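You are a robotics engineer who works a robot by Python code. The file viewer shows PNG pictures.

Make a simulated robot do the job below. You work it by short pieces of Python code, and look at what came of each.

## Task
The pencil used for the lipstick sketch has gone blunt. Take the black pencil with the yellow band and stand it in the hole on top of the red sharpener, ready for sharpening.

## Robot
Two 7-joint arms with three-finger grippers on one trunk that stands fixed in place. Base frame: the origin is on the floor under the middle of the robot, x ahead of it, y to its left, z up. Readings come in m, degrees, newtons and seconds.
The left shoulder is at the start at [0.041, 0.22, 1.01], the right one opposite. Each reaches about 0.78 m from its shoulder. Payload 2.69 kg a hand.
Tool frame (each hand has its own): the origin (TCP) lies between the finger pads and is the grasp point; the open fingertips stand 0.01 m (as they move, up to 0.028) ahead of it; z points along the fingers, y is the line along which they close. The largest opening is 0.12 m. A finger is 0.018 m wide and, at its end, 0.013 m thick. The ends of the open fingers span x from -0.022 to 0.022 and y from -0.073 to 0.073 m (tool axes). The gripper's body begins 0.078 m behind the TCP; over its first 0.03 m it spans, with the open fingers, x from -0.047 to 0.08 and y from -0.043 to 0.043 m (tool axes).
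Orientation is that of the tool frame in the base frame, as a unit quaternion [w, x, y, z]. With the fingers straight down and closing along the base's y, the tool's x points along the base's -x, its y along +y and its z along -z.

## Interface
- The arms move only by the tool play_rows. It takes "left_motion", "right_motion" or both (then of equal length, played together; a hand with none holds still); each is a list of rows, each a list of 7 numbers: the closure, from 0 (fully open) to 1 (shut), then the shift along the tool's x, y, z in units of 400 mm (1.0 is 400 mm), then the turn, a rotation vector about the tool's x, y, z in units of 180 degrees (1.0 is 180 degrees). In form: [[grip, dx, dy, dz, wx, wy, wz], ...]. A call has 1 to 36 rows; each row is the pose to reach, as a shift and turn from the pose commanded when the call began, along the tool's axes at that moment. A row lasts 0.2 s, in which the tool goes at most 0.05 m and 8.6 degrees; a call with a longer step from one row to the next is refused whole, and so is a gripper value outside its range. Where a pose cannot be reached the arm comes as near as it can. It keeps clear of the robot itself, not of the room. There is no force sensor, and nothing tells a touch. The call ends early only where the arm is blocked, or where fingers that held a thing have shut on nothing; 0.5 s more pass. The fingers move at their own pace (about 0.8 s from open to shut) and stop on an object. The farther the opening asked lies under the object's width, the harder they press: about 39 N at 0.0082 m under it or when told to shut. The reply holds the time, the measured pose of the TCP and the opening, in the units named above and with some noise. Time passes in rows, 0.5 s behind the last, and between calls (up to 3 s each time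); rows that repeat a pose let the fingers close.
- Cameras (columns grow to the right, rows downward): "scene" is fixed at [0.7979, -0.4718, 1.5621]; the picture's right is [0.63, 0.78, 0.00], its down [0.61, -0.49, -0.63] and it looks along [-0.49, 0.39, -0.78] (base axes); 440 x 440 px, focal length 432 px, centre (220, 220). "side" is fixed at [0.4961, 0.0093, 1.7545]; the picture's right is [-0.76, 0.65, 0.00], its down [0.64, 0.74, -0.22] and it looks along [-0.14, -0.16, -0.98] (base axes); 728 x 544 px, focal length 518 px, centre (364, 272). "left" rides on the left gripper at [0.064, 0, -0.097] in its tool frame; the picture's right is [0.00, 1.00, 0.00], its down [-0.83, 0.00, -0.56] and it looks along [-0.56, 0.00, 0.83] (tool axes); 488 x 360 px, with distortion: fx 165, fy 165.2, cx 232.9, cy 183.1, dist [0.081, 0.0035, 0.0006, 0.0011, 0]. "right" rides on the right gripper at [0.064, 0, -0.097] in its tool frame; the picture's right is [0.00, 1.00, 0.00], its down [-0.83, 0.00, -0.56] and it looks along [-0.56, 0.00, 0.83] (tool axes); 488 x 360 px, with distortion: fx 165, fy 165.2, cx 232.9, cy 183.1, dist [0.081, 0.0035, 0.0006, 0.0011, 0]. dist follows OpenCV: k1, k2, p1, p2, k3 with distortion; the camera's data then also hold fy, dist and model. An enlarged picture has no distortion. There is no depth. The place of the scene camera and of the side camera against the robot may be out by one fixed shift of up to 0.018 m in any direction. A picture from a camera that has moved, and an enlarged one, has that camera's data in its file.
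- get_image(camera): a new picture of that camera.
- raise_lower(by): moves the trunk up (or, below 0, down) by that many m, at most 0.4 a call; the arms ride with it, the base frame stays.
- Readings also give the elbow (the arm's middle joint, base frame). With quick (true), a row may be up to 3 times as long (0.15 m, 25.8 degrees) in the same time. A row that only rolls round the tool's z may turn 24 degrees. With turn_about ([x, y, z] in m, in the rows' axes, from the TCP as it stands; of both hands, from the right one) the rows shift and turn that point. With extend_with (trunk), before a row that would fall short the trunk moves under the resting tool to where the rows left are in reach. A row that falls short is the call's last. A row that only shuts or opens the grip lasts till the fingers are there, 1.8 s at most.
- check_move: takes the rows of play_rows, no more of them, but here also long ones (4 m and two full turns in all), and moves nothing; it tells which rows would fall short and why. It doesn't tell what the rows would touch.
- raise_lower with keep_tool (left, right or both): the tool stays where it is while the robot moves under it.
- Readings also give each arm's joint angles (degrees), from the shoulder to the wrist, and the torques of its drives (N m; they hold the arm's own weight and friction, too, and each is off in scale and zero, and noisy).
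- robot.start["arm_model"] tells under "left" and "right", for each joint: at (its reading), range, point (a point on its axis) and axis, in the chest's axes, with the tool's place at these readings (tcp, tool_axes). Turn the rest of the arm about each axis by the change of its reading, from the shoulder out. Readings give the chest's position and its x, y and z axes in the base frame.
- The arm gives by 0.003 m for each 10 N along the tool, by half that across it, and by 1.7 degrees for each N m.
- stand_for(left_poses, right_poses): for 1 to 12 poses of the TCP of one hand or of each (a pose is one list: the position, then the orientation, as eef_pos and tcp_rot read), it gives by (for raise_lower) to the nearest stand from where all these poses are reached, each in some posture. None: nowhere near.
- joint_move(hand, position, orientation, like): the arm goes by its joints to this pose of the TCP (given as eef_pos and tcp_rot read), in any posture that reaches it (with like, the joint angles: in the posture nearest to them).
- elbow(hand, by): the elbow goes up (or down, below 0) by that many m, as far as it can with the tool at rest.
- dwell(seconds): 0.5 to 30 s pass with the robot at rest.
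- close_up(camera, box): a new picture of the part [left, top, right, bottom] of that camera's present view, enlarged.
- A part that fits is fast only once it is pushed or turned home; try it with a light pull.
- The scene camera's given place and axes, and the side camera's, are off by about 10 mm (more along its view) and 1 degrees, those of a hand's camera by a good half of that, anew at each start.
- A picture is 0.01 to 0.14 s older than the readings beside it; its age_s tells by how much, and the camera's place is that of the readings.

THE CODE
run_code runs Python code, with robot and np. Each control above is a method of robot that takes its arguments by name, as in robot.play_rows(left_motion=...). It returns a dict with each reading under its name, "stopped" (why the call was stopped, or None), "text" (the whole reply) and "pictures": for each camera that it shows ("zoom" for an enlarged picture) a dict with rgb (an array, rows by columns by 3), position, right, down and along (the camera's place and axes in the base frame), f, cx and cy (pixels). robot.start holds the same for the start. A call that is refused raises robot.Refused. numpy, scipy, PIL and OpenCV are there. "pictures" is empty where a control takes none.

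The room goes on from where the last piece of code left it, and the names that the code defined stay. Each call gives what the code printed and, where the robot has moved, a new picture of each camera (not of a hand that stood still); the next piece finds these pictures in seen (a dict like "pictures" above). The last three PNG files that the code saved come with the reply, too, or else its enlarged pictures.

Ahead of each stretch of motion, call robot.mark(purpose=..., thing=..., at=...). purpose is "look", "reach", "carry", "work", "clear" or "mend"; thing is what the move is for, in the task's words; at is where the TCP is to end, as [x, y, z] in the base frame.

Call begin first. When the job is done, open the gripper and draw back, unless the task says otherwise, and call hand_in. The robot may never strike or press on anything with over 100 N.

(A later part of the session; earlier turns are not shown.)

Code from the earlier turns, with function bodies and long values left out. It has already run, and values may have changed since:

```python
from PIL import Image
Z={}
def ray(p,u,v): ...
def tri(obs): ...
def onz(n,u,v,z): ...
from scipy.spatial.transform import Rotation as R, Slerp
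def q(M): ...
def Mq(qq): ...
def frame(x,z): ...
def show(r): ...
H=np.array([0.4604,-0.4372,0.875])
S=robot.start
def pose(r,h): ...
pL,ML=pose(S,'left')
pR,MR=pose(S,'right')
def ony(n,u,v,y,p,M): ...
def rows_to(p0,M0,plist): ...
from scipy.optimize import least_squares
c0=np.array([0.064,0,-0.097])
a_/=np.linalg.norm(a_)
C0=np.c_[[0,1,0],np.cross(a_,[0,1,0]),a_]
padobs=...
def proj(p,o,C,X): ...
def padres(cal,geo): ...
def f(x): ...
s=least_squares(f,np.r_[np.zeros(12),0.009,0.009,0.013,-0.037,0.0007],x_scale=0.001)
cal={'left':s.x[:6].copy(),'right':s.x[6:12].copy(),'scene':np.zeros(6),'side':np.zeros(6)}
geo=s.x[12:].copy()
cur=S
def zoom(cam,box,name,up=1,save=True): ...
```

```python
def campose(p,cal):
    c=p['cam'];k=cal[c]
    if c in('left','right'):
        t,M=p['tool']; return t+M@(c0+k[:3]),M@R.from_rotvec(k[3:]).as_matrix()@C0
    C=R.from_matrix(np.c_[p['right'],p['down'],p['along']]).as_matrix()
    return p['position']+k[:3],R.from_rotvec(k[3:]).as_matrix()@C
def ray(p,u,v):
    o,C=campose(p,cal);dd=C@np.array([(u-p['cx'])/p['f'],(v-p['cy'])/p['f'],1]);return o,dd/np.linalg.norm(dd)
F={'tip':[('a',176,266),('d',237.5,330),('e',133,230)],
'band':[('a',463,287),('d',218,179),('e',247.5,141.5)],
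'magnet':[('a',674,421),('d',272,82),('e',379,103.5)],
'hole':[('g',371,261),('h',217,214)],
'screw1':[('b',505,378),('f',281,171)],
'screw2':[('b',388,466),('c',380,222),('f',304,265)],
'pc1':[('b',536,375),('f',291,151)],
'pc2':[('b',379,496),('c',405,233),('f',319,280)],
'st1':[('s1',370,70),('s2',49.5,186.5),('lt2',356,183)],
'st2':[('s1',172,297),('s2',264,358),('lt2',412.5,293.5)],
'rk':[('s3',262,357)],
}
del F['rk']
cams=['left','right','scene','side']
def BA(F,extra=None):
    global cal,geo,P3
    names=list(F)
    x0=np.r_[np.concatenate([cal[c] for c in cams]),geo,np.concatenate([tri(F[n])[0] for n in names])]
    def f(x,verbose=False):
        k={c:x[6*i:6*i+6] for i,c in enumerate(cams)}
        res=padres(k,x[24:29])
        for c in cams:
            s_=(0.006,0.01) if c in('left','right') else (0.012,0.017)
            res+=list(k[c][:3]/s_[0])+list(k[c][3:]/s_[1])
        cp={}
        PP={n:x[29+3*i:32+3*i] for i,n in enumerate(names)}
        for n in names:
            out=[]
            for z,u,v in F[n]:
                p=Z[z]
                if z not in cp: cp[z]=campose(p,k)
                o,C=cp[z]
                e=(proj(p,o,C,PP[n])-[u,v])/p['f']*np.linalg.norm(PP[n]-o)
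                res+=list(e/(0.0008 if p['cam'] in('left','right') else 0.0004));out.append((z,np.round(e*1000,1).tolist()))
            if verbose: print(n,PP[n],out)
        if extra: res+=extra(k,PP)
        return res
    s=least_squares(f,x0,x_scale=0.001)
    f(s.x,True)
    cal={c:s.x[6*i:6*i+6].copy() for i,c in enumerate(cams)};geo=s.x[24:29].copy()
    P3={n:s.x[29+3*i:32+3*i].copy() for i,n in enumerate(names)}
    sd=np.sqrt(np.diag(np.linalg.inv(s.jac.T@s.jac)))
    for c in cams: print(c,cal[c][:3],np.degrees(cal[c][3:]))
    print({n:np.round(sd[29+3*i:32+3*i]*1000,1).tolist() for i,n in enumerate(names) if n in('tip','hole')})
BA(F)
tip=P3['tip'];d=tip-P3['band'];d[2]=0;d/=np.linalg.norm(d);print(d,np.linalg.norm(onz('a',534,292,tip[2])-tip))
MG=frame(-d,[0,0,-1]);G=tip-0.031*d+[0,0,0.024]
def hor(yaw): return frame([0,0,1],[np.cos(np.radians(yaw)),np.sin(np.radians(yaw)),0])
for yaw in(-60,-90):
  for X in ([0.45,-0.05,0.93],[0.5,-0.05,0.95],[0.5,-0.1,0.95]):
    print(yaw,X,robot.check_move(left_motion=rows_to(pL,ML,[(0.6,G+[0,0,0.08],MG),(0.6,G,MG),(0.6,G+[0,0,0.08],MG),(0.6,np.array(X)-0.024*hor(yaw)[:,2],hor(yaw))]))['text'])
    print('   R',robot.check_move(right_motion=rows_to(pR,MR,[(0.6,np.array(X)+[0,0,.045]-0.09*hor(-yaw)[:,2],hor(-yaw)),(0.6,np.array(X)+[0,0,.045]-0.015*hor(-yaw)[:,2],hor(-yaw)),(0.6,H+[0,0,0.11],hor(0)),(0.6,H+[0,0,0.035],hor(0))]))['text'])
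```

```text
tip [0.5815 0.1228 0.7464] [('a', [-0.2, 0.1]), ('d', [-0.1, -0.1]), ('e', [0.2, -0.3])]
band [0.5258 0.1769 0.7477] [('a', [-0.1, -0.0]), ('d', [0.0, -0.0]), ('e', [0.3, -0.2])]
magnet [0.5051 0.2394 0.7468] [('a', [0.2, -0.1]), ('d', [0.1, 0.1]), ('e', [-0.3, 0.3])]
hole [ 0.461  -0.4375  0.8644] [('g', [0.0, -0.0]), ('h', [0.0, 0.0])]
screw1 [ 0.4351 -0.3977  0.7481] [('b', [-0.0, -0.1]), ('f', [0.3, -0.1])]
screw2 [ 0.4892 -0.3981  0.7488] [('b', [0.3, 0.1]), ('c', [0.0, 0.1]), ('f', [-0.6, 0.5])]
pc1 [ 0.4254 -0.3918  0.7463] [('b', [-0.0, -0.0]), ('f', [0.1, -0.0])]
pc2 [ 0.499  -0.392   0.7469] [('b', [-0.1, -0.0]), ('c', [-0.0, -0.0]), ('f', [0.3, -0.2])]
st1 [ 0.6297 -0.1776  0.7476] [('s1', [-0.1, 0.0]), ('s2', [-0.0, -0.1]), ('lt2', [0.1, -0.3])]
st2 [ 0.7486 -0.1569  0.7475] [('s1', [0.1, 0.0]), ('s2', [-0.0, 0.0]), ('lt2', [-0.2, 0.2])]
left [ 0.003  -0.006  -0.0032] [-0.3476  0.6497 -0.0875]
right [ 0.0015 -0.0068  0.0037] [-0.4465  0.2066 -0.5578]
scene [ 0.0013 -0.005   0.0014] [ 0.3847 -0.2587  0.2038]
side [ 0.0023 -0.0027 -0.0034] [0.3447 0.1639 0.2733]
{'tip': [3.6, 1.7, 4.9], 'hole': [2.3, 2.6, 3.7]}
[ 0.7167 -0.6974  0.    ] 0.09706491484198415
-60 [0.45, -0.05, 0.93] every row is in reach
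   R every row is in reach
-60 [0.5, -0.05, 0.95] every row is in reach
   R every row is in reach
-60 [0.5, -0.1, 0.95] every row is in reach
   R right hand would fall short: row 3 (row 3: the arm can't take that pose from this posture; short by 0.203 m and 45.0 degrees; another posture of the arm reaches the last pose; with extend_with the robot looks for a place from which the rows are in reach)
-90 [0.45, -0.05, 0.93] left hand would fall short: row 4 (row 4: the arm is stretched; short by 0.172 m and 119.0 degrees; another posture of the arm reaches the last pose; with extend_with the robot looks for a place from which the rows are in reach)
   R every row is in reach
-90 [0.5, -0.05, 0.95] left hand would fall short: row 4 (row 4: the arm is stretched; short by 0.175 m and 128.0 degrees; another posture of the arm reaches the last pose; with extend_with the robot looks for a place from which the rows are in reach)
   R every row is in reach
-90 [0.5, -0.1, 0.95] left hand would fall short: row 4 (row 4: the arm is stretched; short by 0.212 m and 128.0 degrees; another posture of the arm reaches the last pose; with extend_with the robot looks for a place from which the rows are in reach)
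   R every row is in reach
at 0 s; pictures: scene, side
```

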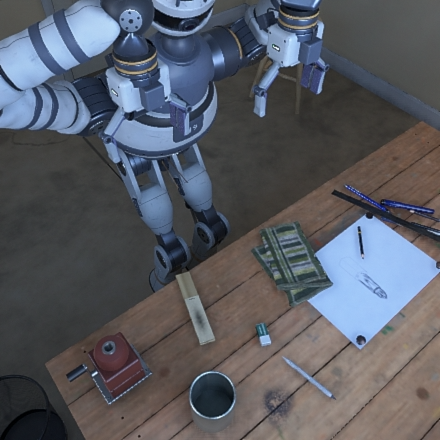

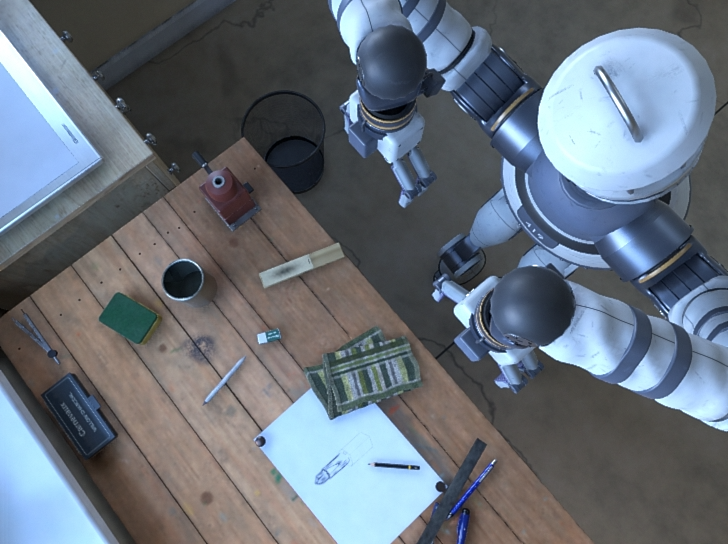

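```python
cmd={'left':[0.0,pL.copy(),ML.copy()],'right':[0.0,pR.copy(),MR.copy()]}
def ease(n):
    t=np.arange(1,n+1)/n
    return 0.35*t+0.65*(3*t**2-2*t**3)
def bez(P,s):
    P=[np.array(p,float) for p in P]
    while len(P)>1: P=[a*(1-s)+b*s for a,b in zip(P[:-1],P[1:])]
    return P[0]
def path(h,p1,M1,g1,n,via=(),rot=(0,1),gr=(0,1),start=None):
    g0,p0,M0=start or cmd[h];rv=R.from_matrix(M0.T@M1).as_rotvec();out=[]
    for s in ease(n):
        sr=np.clip((s-rot[0])/(rot[1]-rot[0]),0,1);sg=np.clip((s-gr[0])/(gr[1]-gr[0]),0,1)
        out.append((g0+(g1-g0)*sg,bez([p0,*via,p1],s),M0@R.from_rotvec(rv*sr).as_matrix()))
    return out
def steps(h,pl):
    L=[tuple(cmd[h])]+list(pl)
    return max(np.linalg.norm(b[1]-a[1]) for a,b in zip(L,L[1:])),max(np.degrees(R.from_matrix(a[2].T@b[2]).magnitude()) for a,b in zip(L,L[1:]))
def mk(**pl): return {h+'_motion':rows_to(cmd[h][1],cmd[h][2],v) for h,v in pl.items()}
def check(**pl):
    print({h:steps(h,v) for h,v in pl.items()},robot.check_move(**mk(**pl))['text'])
def play(**pl):
    global cur
    cur=robot.play_rows(**mk(**pl))
    print(cur['text'])
    for h,v in pl.items():
        cmd[h]=[v[-1][0],np.array(v[-1][1]),v[-1][2]]
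        p,M=pose(cur,h);print(h,'err',p-cmd[h][1],np.degrees(R.from_matrix(M@cmd[h][2].T).as_rotvec()))
    return cur
T=G+[0,0,0.055]
pl=path('left',T,MG,0.76,12,via=[T+[0,0,0.14]],rot=(0,0.9),gr=(0,0.8))
check(left=pl)
robot.mark(purpose='reach',thing='black pencil with the yellow band',at=[float(v) for v in G])
play(left=pl)
zoom('left',[170,60,320,200],'l2',2)
zoom('left',[190,130,300,230],'l2f',2)
```

```text
{'left': (np.float64(0.04262770144115731), np.float64(5.388165231213919))} every row is in reach
time_s: 2.9
left_eef_pos: [0.5587, 0.1448, 0.8231]
left_tcp_rot: [0.001, 0.375, 0.927, -0.002]
left_width: 0.0285
left_joint angles: [126.1, 15.9, 65.3, 54.7, -66.3, -81.8, -10.1]
left_joint torques: [17.61, 0.2, 5.31, -2.44, -0.04, 0.06, 0.01]
left_elbow: [0.3206, 0.2762, 1.0726]
right_eef_pos: [0.2717, -0.2104, 1.0745]
right_tcp_rot: [0.0, 0.001, 1.0, 0.0]
right_width: 0.1201
right_joint angles: [169.5, 50.4, 81.0, 110.6, -41.7, -109.7, 66.0]
right_joint torques: [7.37, -3.24, 4.38, -4.0, -0.05, 0.03, 0.01]
right_elbow: [0.1555, -0.4269, 1.1864]
left joints allow a turn about the tool's z of: [160.0, -190.0]
trunk travel left (down, up): [-0.378, 0.06]
chest position: [0.0218, 0.0004, 1.017]
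chest axes: [[0.9296, 0.0, -0.3685], [0.0, 1.0, 0.0], [0.3685, 0.0, 0.9296]]
left err [-0.0005  0.0004 -0.0023] [-0.2555 -0.0199  0.1701]
at 3 s; pictures: scene, left, side, l2.png, l2f.png
```

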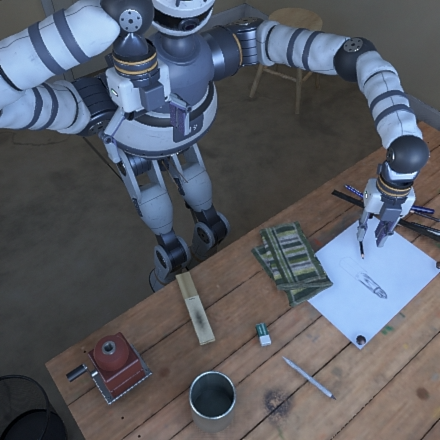

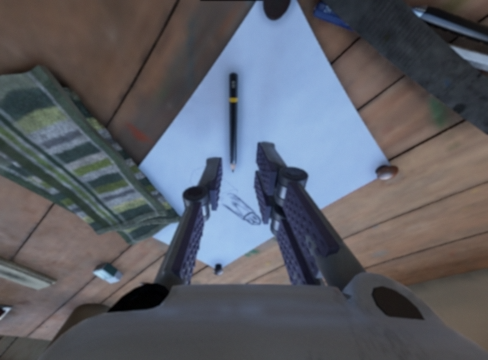

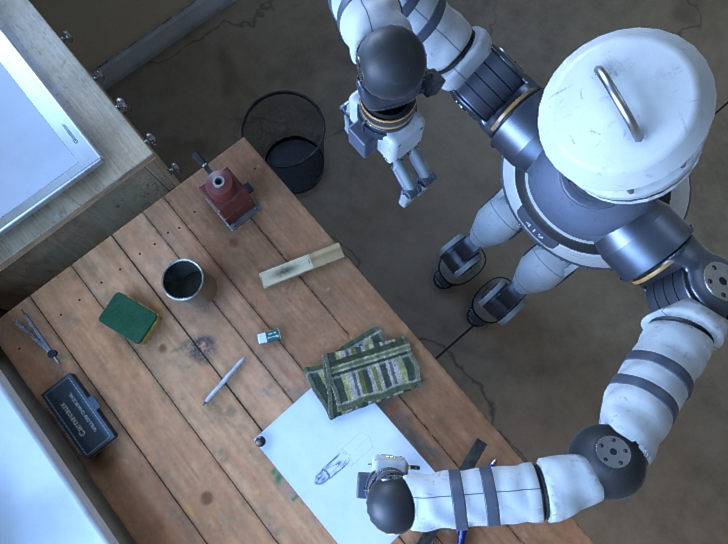

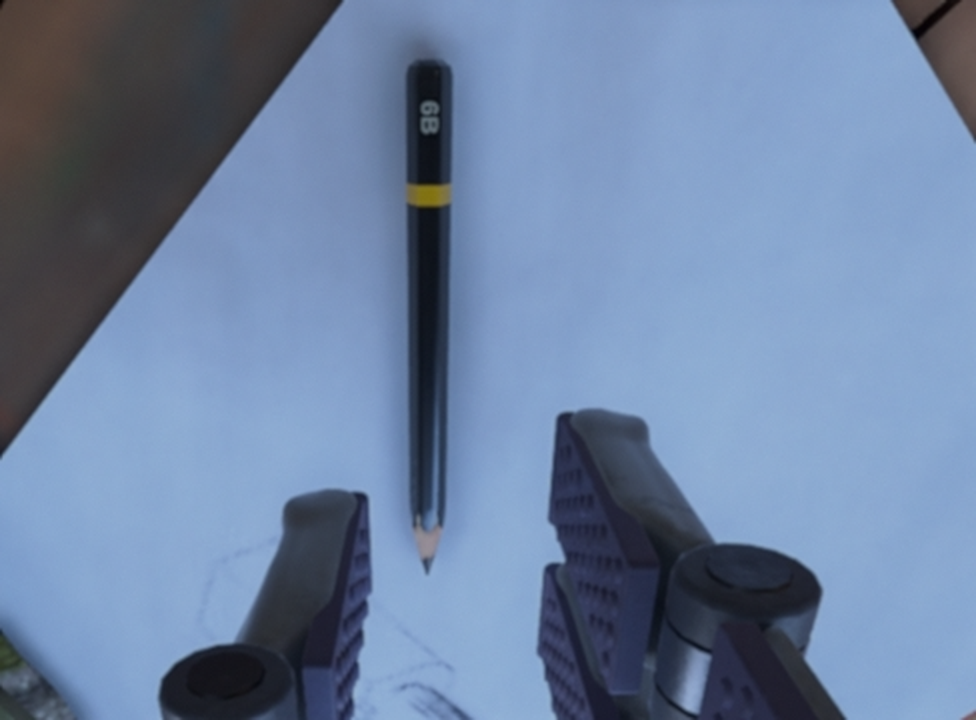

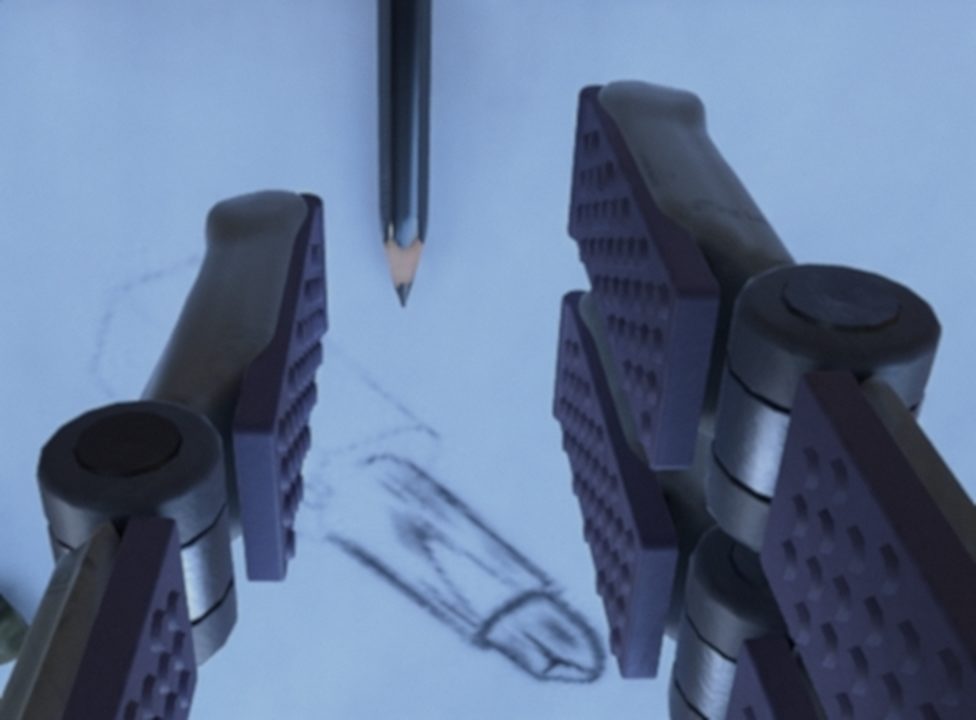

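```python
r=robot.get_image(camera='left');print(r.keys(),r['text']); 
pp=r['pictures']['left'];print({a:b for a,b in pp.items() if a!='rgb'});print({a:b for a,b in Z['l2'].items() if a!='rgb'})
F['tip'].append(('l2',427/2,574/2));F['band'].append(('l2',429/2,195.5/2))
F['6B']=[('a',507,293),('l2',429.5/2,117/2),('d',217.5,156),('e',267.5,129)]
BA(F)
def padfit(h,n,obs,w):
    o=c0+cal[h][:3];C=R.from_rotvec(cal[h][3:]).as_matrix()@C0
    w1,w2,xc,zr,dy=geo
    def f(x):
        res=[]
        for k,s,uv in obs:
            yy=s*x[0]+x[2]
            P=[[k*xc+w1,yy,x[1]],[k*xc-w1,yy,x[1]],[k*xc+w2,yy+s*dy,zr+x[1]-0.0097],[k*xc-w2,yy+s*dy,zr+x[1]-0.0097]]
            for X,u in zip(P,uv): res+=list(proj(Z[n],o,C,X)-np.array(u)/2)
        return res
    s=least_squares(f,[w/2,0.027,0],x_scale=0.001);print(s.x,np.round(s.fun,1))
padfit('left','l2f',[(0,-1,[(323,198),(327,331),(273,431),(283,580)]),(1,1,[(579,89),(569,234),(680,294),(651,468)]),(-1,1,[(562,295),(554,413),(642,548),(622,677)])],0.0285)
p,M=pose(cur,'left')
for n in('tip','band','6B'): print(n,M.T@(P3[n]-p))
zoom('scene',[340,200,410,270],'sc2',2)
zoom('left',[70,230,270,290],'l2b',2)
```

```text
dict_keys(['stopped', 'text', 'taken', 'pictures']) taken
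{'position': array([0.5119, 0.1902, 0.9208]), 'right': array([ 0.7004,  0.7137, -0.0027]), 'down': array([ 0.5924, -0.5794,  0.5598]), 'along': array([ 0.398 , -0.3937, -0.8286]), 'f': 165.0, 'cx': 232.9, 'cy': 183.1, 'fy': 165.2, 'dist': array([0.081 , 0.0035, 0.0006, 0.0011, 0.    ]), 'model': 'radial', 'age_s': 0.045}
{'position': array([0.5119, 0.1902, 0.9208]), 'right': array([ 0.7004,  0.7137, -0.0027]), 'down': array([ 0.5924, -0.5794,  0.5598]), 'along': array([ 0.398 , -0.3937, -0.8286]), 'f': 439.8, 'cx': 213.4, 'cy': 314.5, 'age_s': 0.045, 'cam': 'left', 'tool': (array([0.5587, 0.1448, 0.8231]), array([[-0.7187,  0.6953,  0.0004],
       [ 0.6953,  0.7187, -0.0045],
       [-0.0034, -0.003 , -1.    ]])), 'tools': {'left': (array([0.5587, 0.1448, 0.8231]), array([[-0.7187,  0.6953,  0.0004],
       [ 0.6953,  0.7187, -0.0045],
       [-0.0034, -0.003 , -1.    ]])), 'right': (array([ 0.2717, -0.2104,  1.0745]), array([[-1.   ,  0.002,  0.   ],
       [ 0.002,  1.   ,  0.   ],
       [ 0.   ,  0.   , -1.   ]]))}}
tip [0.5768 0.1205 0.7529] [('a', [-0.1, 0.1]), ('d', [-0.1, -0.1]), ('e', [-0.0, -0.3]), ('l2', [0.3, 0.1])]
band [0.5216 0.1737 0.755 ] [('a', [-0.1, -0.0]), ('d', [0.1, -0.0]), ('e', [0.1, -0.1]), ('l2', [-0.3, -0.2])]
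magnet [0.5009 0.2351 0.7549] [('a', [0.2, -0.1]), ('d', [0.1, 0.1]), ('e', [-0.2, 0.4])]
hole [ 0.4591 -0.436   0.8657] [('g', [0.0, -0.0]), ('h', [0.0, 0.0])]
screw1 [ 0.4334 -0.3962  0.7515] [('b', [-0.0, -0.1]), ('f', [0.3, -0.0])]
screw2 [ 0.4871 -0.3963  0.7523] [('b', [0.3, 0.0]), ('c', [0.0, 0.1]), ('f', [-0.6, 0.6])]
pc1 [ 0.4238 -0.3903  0.7497] [('b', [0.0, 0.0]), ('f', [-0.0, 0.0])]
pc2 [ 0.4968 -0.3903  0.7504] [('b', [-0.1, -0.0]), ('c', [-0.0, -0.0]), ('f', [0.4, -0.1])]
st1 [ 0.6258 -0.1769  0.7518] [('s1', [-0.1, 0.1]), ('s2', [0.0, -0.1]), ('lt2', [-0.3, -0.5])]
st2 [ 0.7437 -0.156   0.7519] [('s1', [0.0, 0.1]), ('s2', [-0.1, 0.0]), ('lt2', [-0.1, 0.1])]
6B [0.5137 0.1822 0.7564] [('a', [-0.1, -0.0]), ('l2', [0.3, -0.0]), ('d', [-0.0, -0.1]), ('e', [0.1, -0.1])]
left [ 0.003  -0.0057 -0.0033] [-0.2546  0.6653 -0.0005]
right [ 0.0016 -0.0069  0.0037] [-0.4658  0.1866 -0.5777]
scene [ 0.0001 -0.0048 -0.0021] [ 0.6289 -0.0675  0.4459]
side [-0.0024 -0.0017 -0.0082] [0.2133 0.0849 0.4446]
{'tip': [0.6, 0.5, 1.4], 'hole': [1.7, 2.3, 3.3]}
[ 0.0146  0.0282 -0.    ] [-1.2 -0.9 -0.5 -0.8  0.4  0.6  0.8 -0.1  1.2 -0.4  0.   0.6 -1.8  1.6
  0.7 -0.6  1.1 -1.   0.   0.5 -0.6 -0.2  0.1  0.2]
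tip [-0.0297 -0.0047  0.0703]
band [ 0.0469 -0.0048  0.068 ]
6B [ 0.0586 -0.0043  0.0666]
at 3 s; pictures: sc2.png, l2b.png
```

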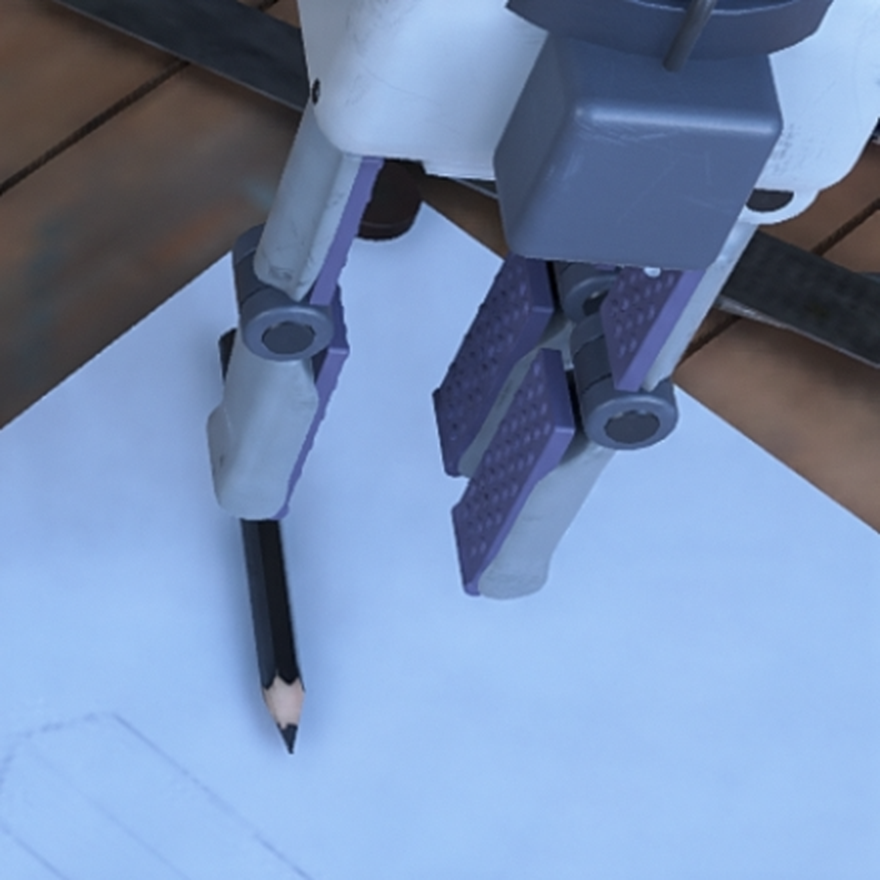

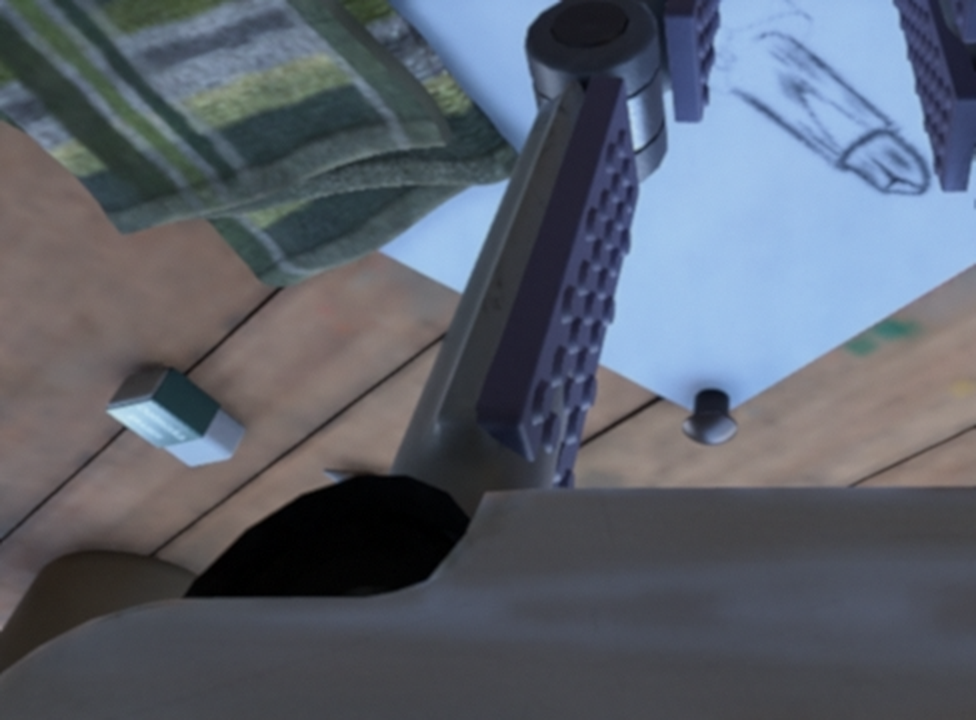

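```python
F['st1'].append(('l2b',325/2,470/2))
p,M=pose(cur,'left')
K=[('sc2',p+M@[x,0.0146,0.0282],(u/2,v/2)) for x,u,v in[(0.0219,433,394),(0.0039,445,471),(-0.0039,452,510),(-0.0219,464,591)]]
K+=[('lh',pL+ML@[x,0.06,0.0097],(u,v)) for x,u,v in[(0.0219,262,297),(0.0039,290,311),(-0.0039,300,324),(-0.0219,329,337)]]
def extra(k,PP,verbose=False):
    res=[]
    for z,X,uv in K:
        o,C=campose(Z[z],k);e=(proj(Z[z],o,C,X)-uv)/Z[z]['f']*np.linalg.norm(X-o)
        if verbose: print(z,e*1000)
        res+=list(e/0.001)
    res+=[(PP['tip'][2]-PP['st1'][2])/0.001,(PP['st2'][2]-PP['st1'][2])/0.0005,(PP['tip'][2]-0.0015-PP['pc1'][2])/0.001,(PP['pc1'][2]-PP['pc2'][2])/0.0003,(PP['6B'][2]-0.0035-PP['tip'][2])/0.0003]
    return res
BA(F,extra);extra(cal,P3,True)
for n in('tip','band','6B'): print(n,M.T@(P3[n]-p))
```

```text
tip [0.5769 0.1207 0.7524] [('a', [-0.2, 0.1]), ('d', [-0.2, 0.1]), ('e', [0.2, -0.7]), ('l2', [0.4, -0.2])]
band [0.5215 0.1736 0.7551] [('a', [-0.1, -0.1]), ('d', [0.2, -0.0]), ('e', [0.2, -0.3]), ('l2', [-0.4, -0.2])]
magnet [0.5007 0.2348 0.7554] [('a', [0.2, -0.2]), ('d', [0.1, 0.1]), ('e', [-0.1, 0.3])]
hole [ 0.459  -0.4384  0.8647] [('g', [0.0, -0.2]), ('h', [0.1, 0.1])]
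screw1 [ 0.4338 -0.3982  0.7515] [('b', [-0.0, -0.0]), ('f', [0.0, -0.0])]
screw2 [ 0.4876 -0.3987  0.7518] [('b', [0.2, 0.0]), ('c', [0.1, 0.1]), ('f', [-0.8, 0.4])]
pc1 [ 0.4241 -0.3921  0.7502] [('b', [0.1, 0.0]), ('f', [-0.2, 0.3])]
pc2 [ 0.4974 -0.3926  0.7502] [('b', [-0.2, -0.1]), ('c', [0.0, -0.1]), ('f', [0.2, -0.1])]
st1 [ 0.6268 -0.1775  0.7509] [('s1', [-0.1, 0.2]), ('s2', [0.2, -0.0]), ('lt2', [-0.2, -0.5]), ('l2b', [-1.1, 0.7])]
st2 [ 0.7452 -0.1565  0.751 ] [('s1', [0.1, 0.2]), ('s2', [-0.2, 0.1]), ('lt2', [0.2, 0.3])]
6B [0.5135 0.1822 0.7561] [('a', [-0.1, -0.0]), ('l2', [0.2, -0.2]), ('d', [0.0, 0.2]), ('e', [0.2, -0.6])]
left [ 0.0031 -0.0057 -0.0033] [-0.2374  0.6372  0.0086]
right [ 0.0018 -0.0063  0.0038] [-0.2867  0.1148 -0.4088]
scene [ 0.0026 -0.0054  0.0027] [ 0.523  -0.0815  0.5959]
side [-0.006   0.0065 -0.0068] [-0.2644 -0.1274  0.5169]
{'tip': [0.4, 0.4, 0.7], 'hole': [1.1, 1.0, 1.6]}
sc2 [-0.5466 -0.0781]
sc2 [-0.3972  0.4224]
sc2 [-0.6542 -0.3128]
sc2 [-0.4241 -0.051 ]
lh [ 0.2955 -0.9231]
lh [-0.5499  0.5599]
lh [ 0.2783 -2.3235]
lh [-0.6501 -0.0732]
tip [-0.0296 -0.0045  0.0708]
band [ 0.047  -0.0049  0.0678]
6B [ 0.0587 -0.0043  0.0669]
at 3 s; pictures: none, as the robot has not moved
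```

```python
tip=P3['tip'].copy();d=tip-(P3['band']+P3['6B'])/2;d[2]=0;d/=np.linalg.norm(d);print(d)
G=tip-0.031*d;G[2]=0.7774
err=pose(cur,'left')[0]-cmd['left'][1]
MG=frame(-d,[0,0,-1])
T=G-err*0.85
pl=path('left',T,MG,0.82,4,via=[T+[0,0,0.022]])
robot.mark(purpose='reach',thing='black pencil with the yellow band',at=[float(v) for v in G])
play(left=pl)
zoom('left',[180,80,310,220],'l3',2)
zoom('scene',[335,210,395,270],'sc3',2)
```

```text
[ 0.72  -0.694  0.   ]
time_s: 4.5
left_eef_pos: [0.5539, 0.1426, 0.7808]
left_tcp_rot: [0.002, 0.377, 0.926, 0.0]
left_width: 0.0198
left_joint angles: [122.9, 16.0, 62.8, 57.3, -67.3, -76.2, -8.2]
left_joint torques: [14.86, -0.42, 4.35, -2.03, 0.16, 0.1, -0.05]
left_elbow: [0.326, 0.2753, 1.0563]
right_eef_pos: [0.2715, -0.2104, 1.0743]
right_tcp_rot: [0.0, 0.001, 1.0, 0.0]
right_width: 0.1201
right_joint angles: [169.5, 50.4, 81.0, 110.6, -41.7, -109.7, 66.0]
right_joint torques: [7.84, -2.77, 4.48, -4.26, -0.05, 0.0, 0.01]
right_elbow: [0.1555, -0.4269, 1.1864]
left joints allow a turn about the tool's z of: [160.0, -190.0]
trunk travel left (down, up): [-0.378, 0.06]
chest position: [0.0215, 0.0004, 1.017]
chest axes: [[0.9297, 0.0, -0.3683], [0.0, 1.0, 0.0], [0.3683, 0.0, 0.9297]]
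left err [-0.0011  0.0008  0.0014] [-0.0858 -0.2126 -0.3558]
at 5 s; pictures: scene, left, side, l3.png, sc3.png
```

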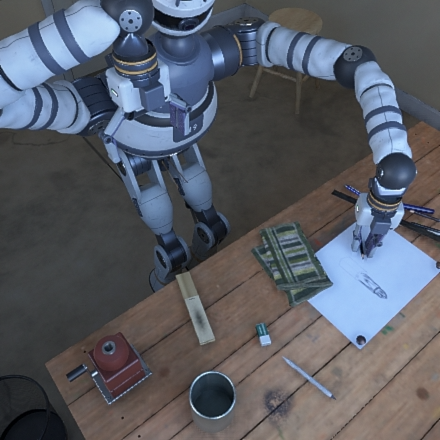

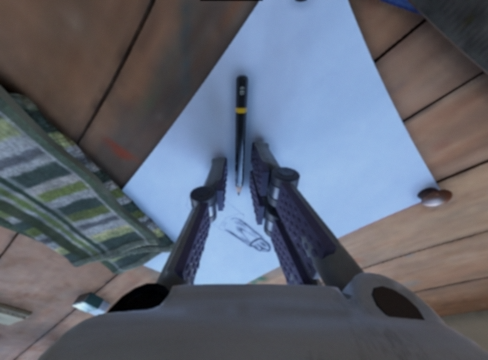

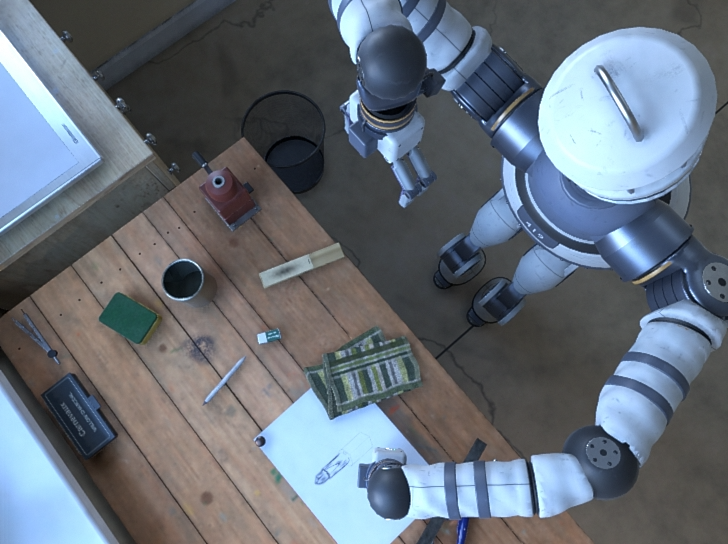

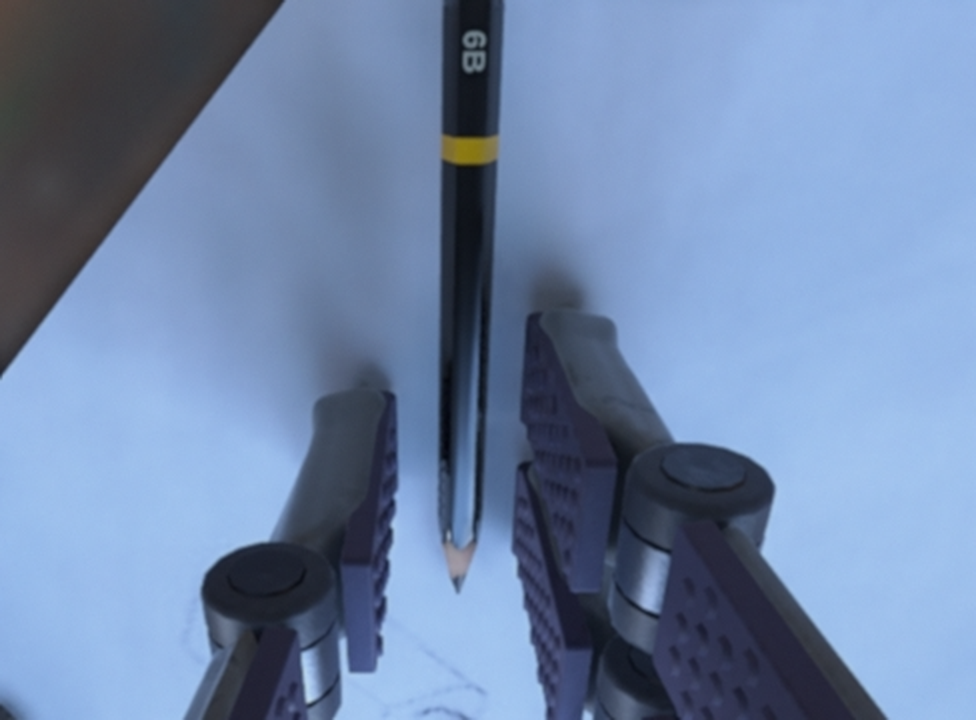

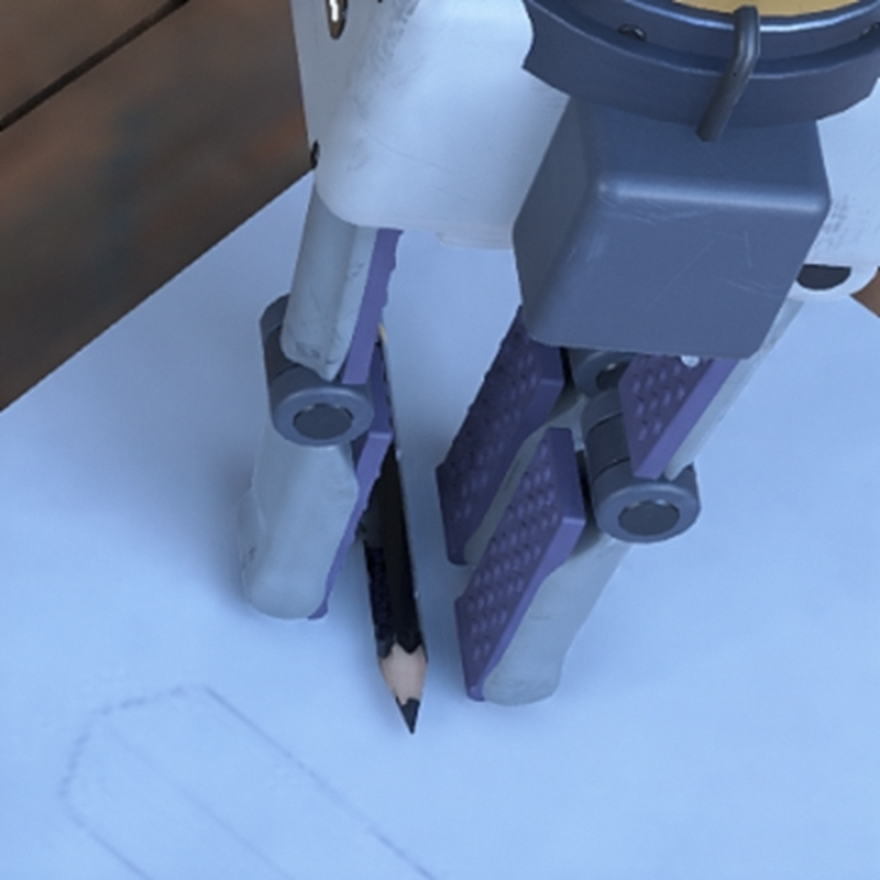

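```python
F['tip'].append(('l3',458/2,593/2));F['band'].append(('l3',470/2,150.5/2));F['6B'].append(('l3',474/2,52/2))
p,M=pose(cur,'left')
padfit('left','l3',[(0,-1,[(396,394),(397,489),(368,565),(376,671)]),(1,1,[(527,316),(521,421),(584,462),(570,591)]),(-1,1,[(517,466),(513,551),(565,648)])],0.0198)
K+=[('sc3',p+M@[x,0.0102,0.028],(u/2,v/2)) for x,u,v in[(0.0219,436,470),(0.0039,449,558),(-0.0039,455,603),(-0.0219,468,694)]]
BA(F,extra);extra(cal,P3,True)
for n in('tip','band','6B'): print(n,M.T@(P3[n]-p))
print(tri([('l3',458/2,593/2),('sc3',412/2,735/2)]))
for n in('tip','band','6B'): print(tri([o for o in F[n] if o[0] in('l2','l3')]))
```

```text
[ 0.0102  0.0279 -0.0001] [-0.7 -0.7 -0.1  0.1  1.1 -0.3 -0.5  0.3  0.1 -0.9 -0.4  0.   0.4  2.3
  0.4 -0.6  0.3 -1.5 -0.6 -0.1 -0.4  0.2]
tip [0.5768 0.1211 0.753 ] [('a', [-0.2, 0.1]), ('d', [-0.2, 0.1]), ('e', [0.2, -0.6]), ('l2', [0.6, -0.3]), ('l3', [-0.1, -0.1])]
band [0.5215 0.1741 0.7556] [('a', [-0.1, -0.0]), ('d', [0.2, 0.0]), ('e', [0.4, -0.2]), ('l2', [-0.1, -0.6]), ('l3', [-0.8, 0.4])]
magnet [0.5006 0.2351 0.756 ] [('a', [0.2, -0.2]), ('d', [0.1, 0.1]), ('e', [0.0, 0.4])]
hole [ 0.4593 -0.4377  0.8649] [('g', [0.0, -0.1]), ('h', [0.1, 0.1])]
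screw1 [ 0.434  -0.3975  0.7516] [('b', [-0.0, -0.0]), ('f', [0.1, -0.0])]
screw2 [ 0.4878 -0.3978  0.7521] [('b', [0.2, 0.0]), ('c', [0.1, 0.1]), ('f', [-0.7, 0.4])]
pc1 [ 0.4243 -0.3913  0.7505] [('b', [0.1, -0.0]), ('f', [-0.2, 0.3])]
pc2 [ 0.4976 -0.3917  0.7505] [('b', [-0.2, -0.1]), ('c', [-0.0, -0.2]), ('f', [0.3, -0.0])]
st1 [ 0.6268 -0.1768  0.7512] [('s1', [-0.1, 0.2]), ('s2', [0.3, 0.0]), ('lt2', [-0.2, -0.6]), ('l2b', [-1.2, 0.7])]
st2 [ 0.745  -0.1558  0.7514] [('s1', [0.1, 0.1]), ('s2', [-0.2, 0.1]), ('lt2', [0.2, 0.2])]
6B [0.5134 0.1826 0.7566] [('a', [-0.1, -0.0]), ('l2', [0.5, -0.7]), ('d', [0.0, 0.2]), ('e', [0.3, -0.5]), ('l3', [-0.5, 0.4])]
left [ 0.0031 -0.0058 -0.0033] [-0.2888  0.6131 -0.0317]
right [ 0.0018 -0.0065  0.0038] [-0.3521  0.0834 -0.4718]
scene [ 0.0022 -0.0056  0.0015] [ 0.6112 -0.0922  0.6038]
side [-0.0046  0.0059 -0.0068] [-0.1979 -0.0466  0.5408]
{'tip': [0.3, 0.3, 0.5], 'hole': [1.1, 0.9, 1.6]}
sc2 [-0.8461  0.5337]
sc2 [-0.693   1.0339]
sc2 [-0.948   0.2995]
sc2 [-0.7142  0.5623]
lh [ 0.2802 -0.8308]
lh [-0.5572  0.6613]
lh [ 0.2737 -2.2154]
lh [-0.6462  0.0435]
sc3 [ 0.4308 -1.1083]
sc3 [ 0.3159 -0.5349]
sc3 [ 0.2206 -1.3209]
sc3 [ 0.1769 -0.7464]
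tip [-0.0313  0.0005  0.0279]
band [ 0.0453 -0.0002  0.025 ]
6B [0.057  0.0003 0.024 ]
(array([0.5769, 0.121 , 0.7529]), [0.0001, 0.0001])
(array([0.5767, 0.1208, 0.7531]), [0.0004, 0.0004])
(array([0.522 , 0.1742, 0.7543]), [0.0005, 0.0005])
(array([0.5131, 0.1827, 0.7625]), [0.0005, 0.0005])
at 5 s; pictures: none, as the robot has not moved
```

```python
T=cmd['left'][1]+[0.0003,0,-0.0038]
robot.mark(purpose='reach',thing='black pencil with the yellow band',at=[float(v) for v in T])
play(left=[(0.82,T,MG),(1.0,T,MG)])
zoom('left',[180,70,310,220],'l4',2)
zoom('scene',[335,210,395,270],'sc4',2)
```

```text
time_s: 6.0
left_eef_pos: [0.5535, 0.1418, 0.7796]
left_tcp_rot: [0.002, 0.374, 0.928, 0.0]
left_width: 0.0074
left_joint angles: [122.9, 16.1, 62.5, 57.6, -67.4, -75.7, -7.8]
left_joint torques: [11.96, -0.28, 2.7, -1.56, -0.01, -0.09, -0.06]
left_elbow: [0.325, 0.2768, 1.0557]
right_eef_pos: [0.2712, -0.2105, 1.0745]
right_tcp_rot: [0.0, 0.001, 1.0, 0.0]
right_width: 0.1201
right_joint angles: [169.5, 50.4, 81.0, 110.6, -41.7, -109.7, 66.0]
right_joint torques: [7.7, -3.48, 4.33, -4.19, -0.05, 0.03, 0.03]
right_elbow: [0.1555, -0.4269, 1.1864]
left joints allow a turn about the tool's z of: [160.0, -190.0]
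trunk travel left (down, up): [-0.378, 0.06]
chest position: [0.0217, 0.0001, 1.0185]
chest axes: [[0.9298, 0.0001, -0.3681], [0.0, 1.0, 0.0002], [0.3681, -0.0002, 0.9298]]
left err [-0.0018 -0.      0.004 ] [-0.0857 -0.2124  0.0488]
at 6 s; pictures: scene, left, side, l4.png, sc4.png
```

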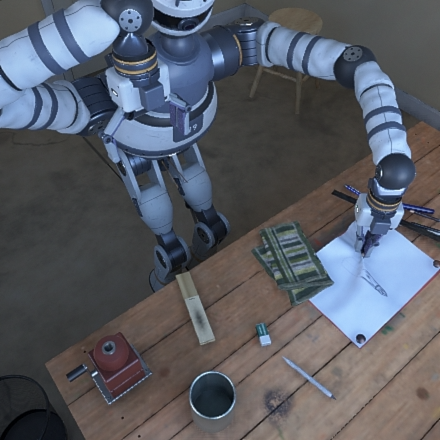

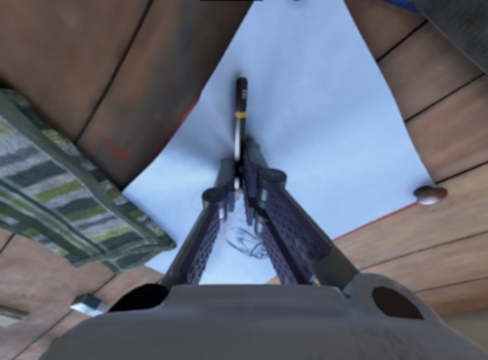

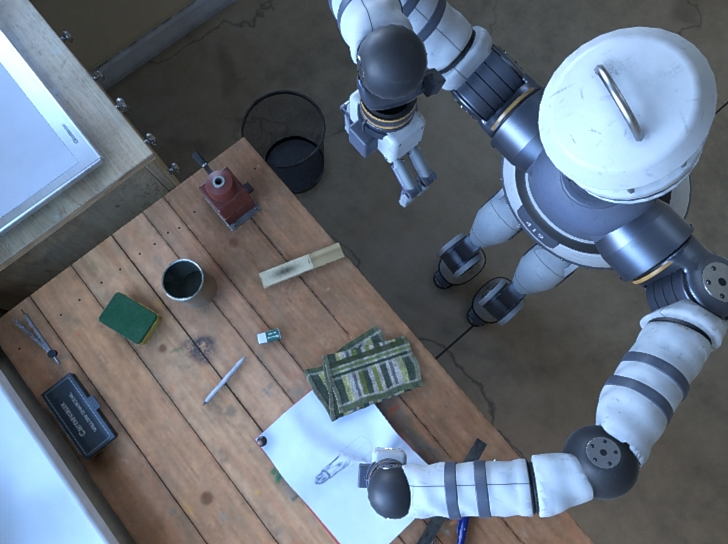

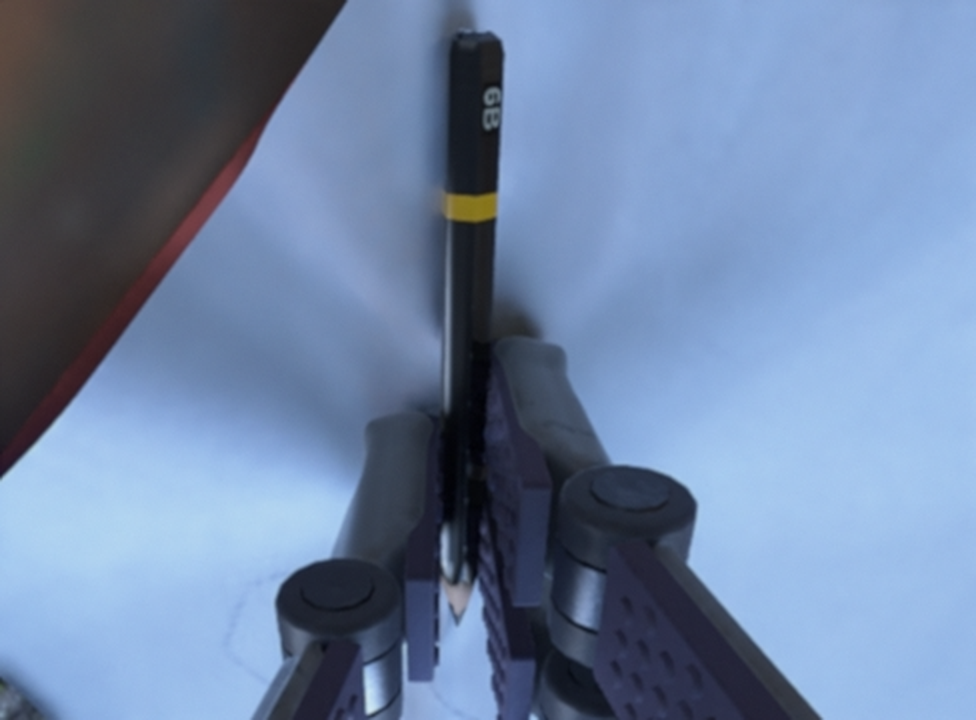

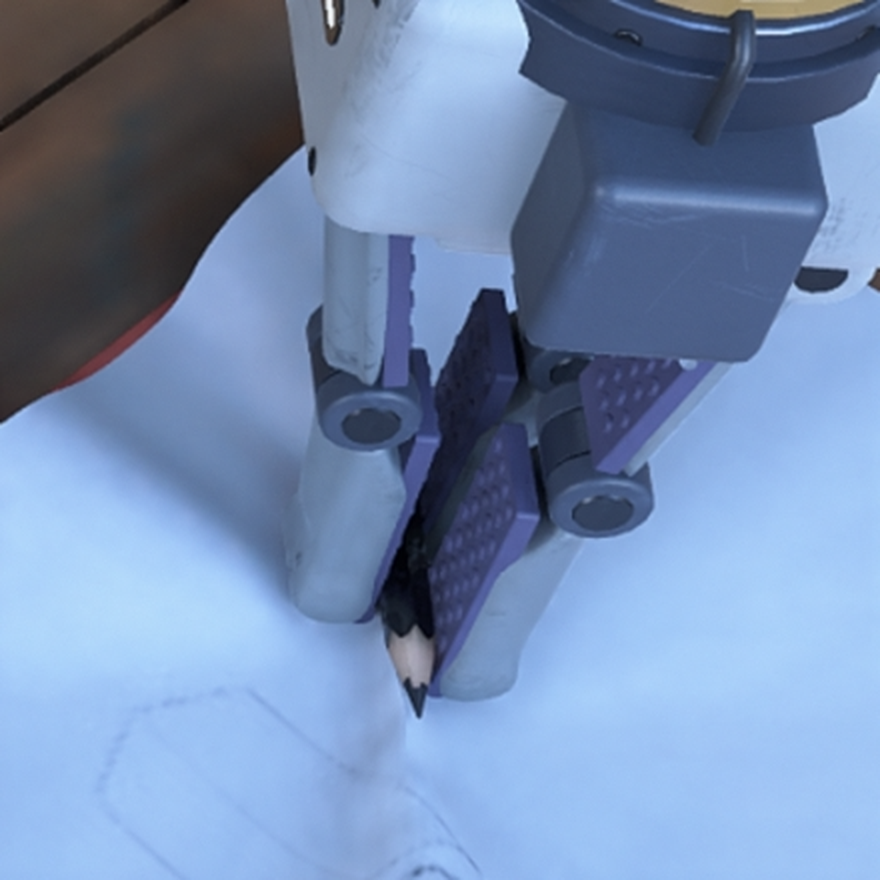

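```python
zoom('scene',[300,195,440,355],'sc5',2)
T=cmd['left'][1]+[0,0,0.02]
robot.mark(purpose='carry',thing='black pencil with the yellow band',at=[float(v) for v in T])
play(left=path('left',T,MG,1.0,4))
zoom('left',[180,70,310,220],'l6',2)
zoom('scene',[300,195,440,355],'sc6',2)
```

```text
time_s: 10.7
left_eef_pos: [0.5548, 0.1436, 0.7941]
left_tcp_rot: [0.003, 0.373, 0.928, 0.001]
left_width: 0.0068
left_joint angles: [124.6, 16.1, 62.5, 57.4, -66.4, -77.2, -8.2]
left_joint torques: [17.24, -0.81, 5.35, -2.95, 0.03, -0.07, -0.09]
left_elbow: [0.3218, 0.2777, 1.0629]
right_eef_pos: [0.2716, -0.2103, 1.0748]
right_tcp_rot: [0.0, 0.001, 1.0, 0.0]
right_width: 0.1201
right_joint angles: [169.6, 50.4, 81.1, 110.6, -41.7, -109.7, 66.0]
right_joint torques: [7.0, -2.71, 4.18, -3.89, -0.06, 0.03, 0.04]
right_elbow: [0.1555, -0.4269, 1.1864]
left joints allow a turn about the tool's z of: [160.0, -190.0]
trunk travel left (down, up): [-0.378, 0.06]
chest position: [0.0232, -0.0, 1.0185]
chest axes: [[0.9296, 0.0, -0.3686], [0.0, 1.0, 0.0], [0.3686, 0.0, 0.9296]]
left err [-0.0005  0.0018 -0.0015] [-0.0224 -0.3616  0.1551]
at 11 s; pictures: scene, left, side, sc5.png, l6.png, sc6.png
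```

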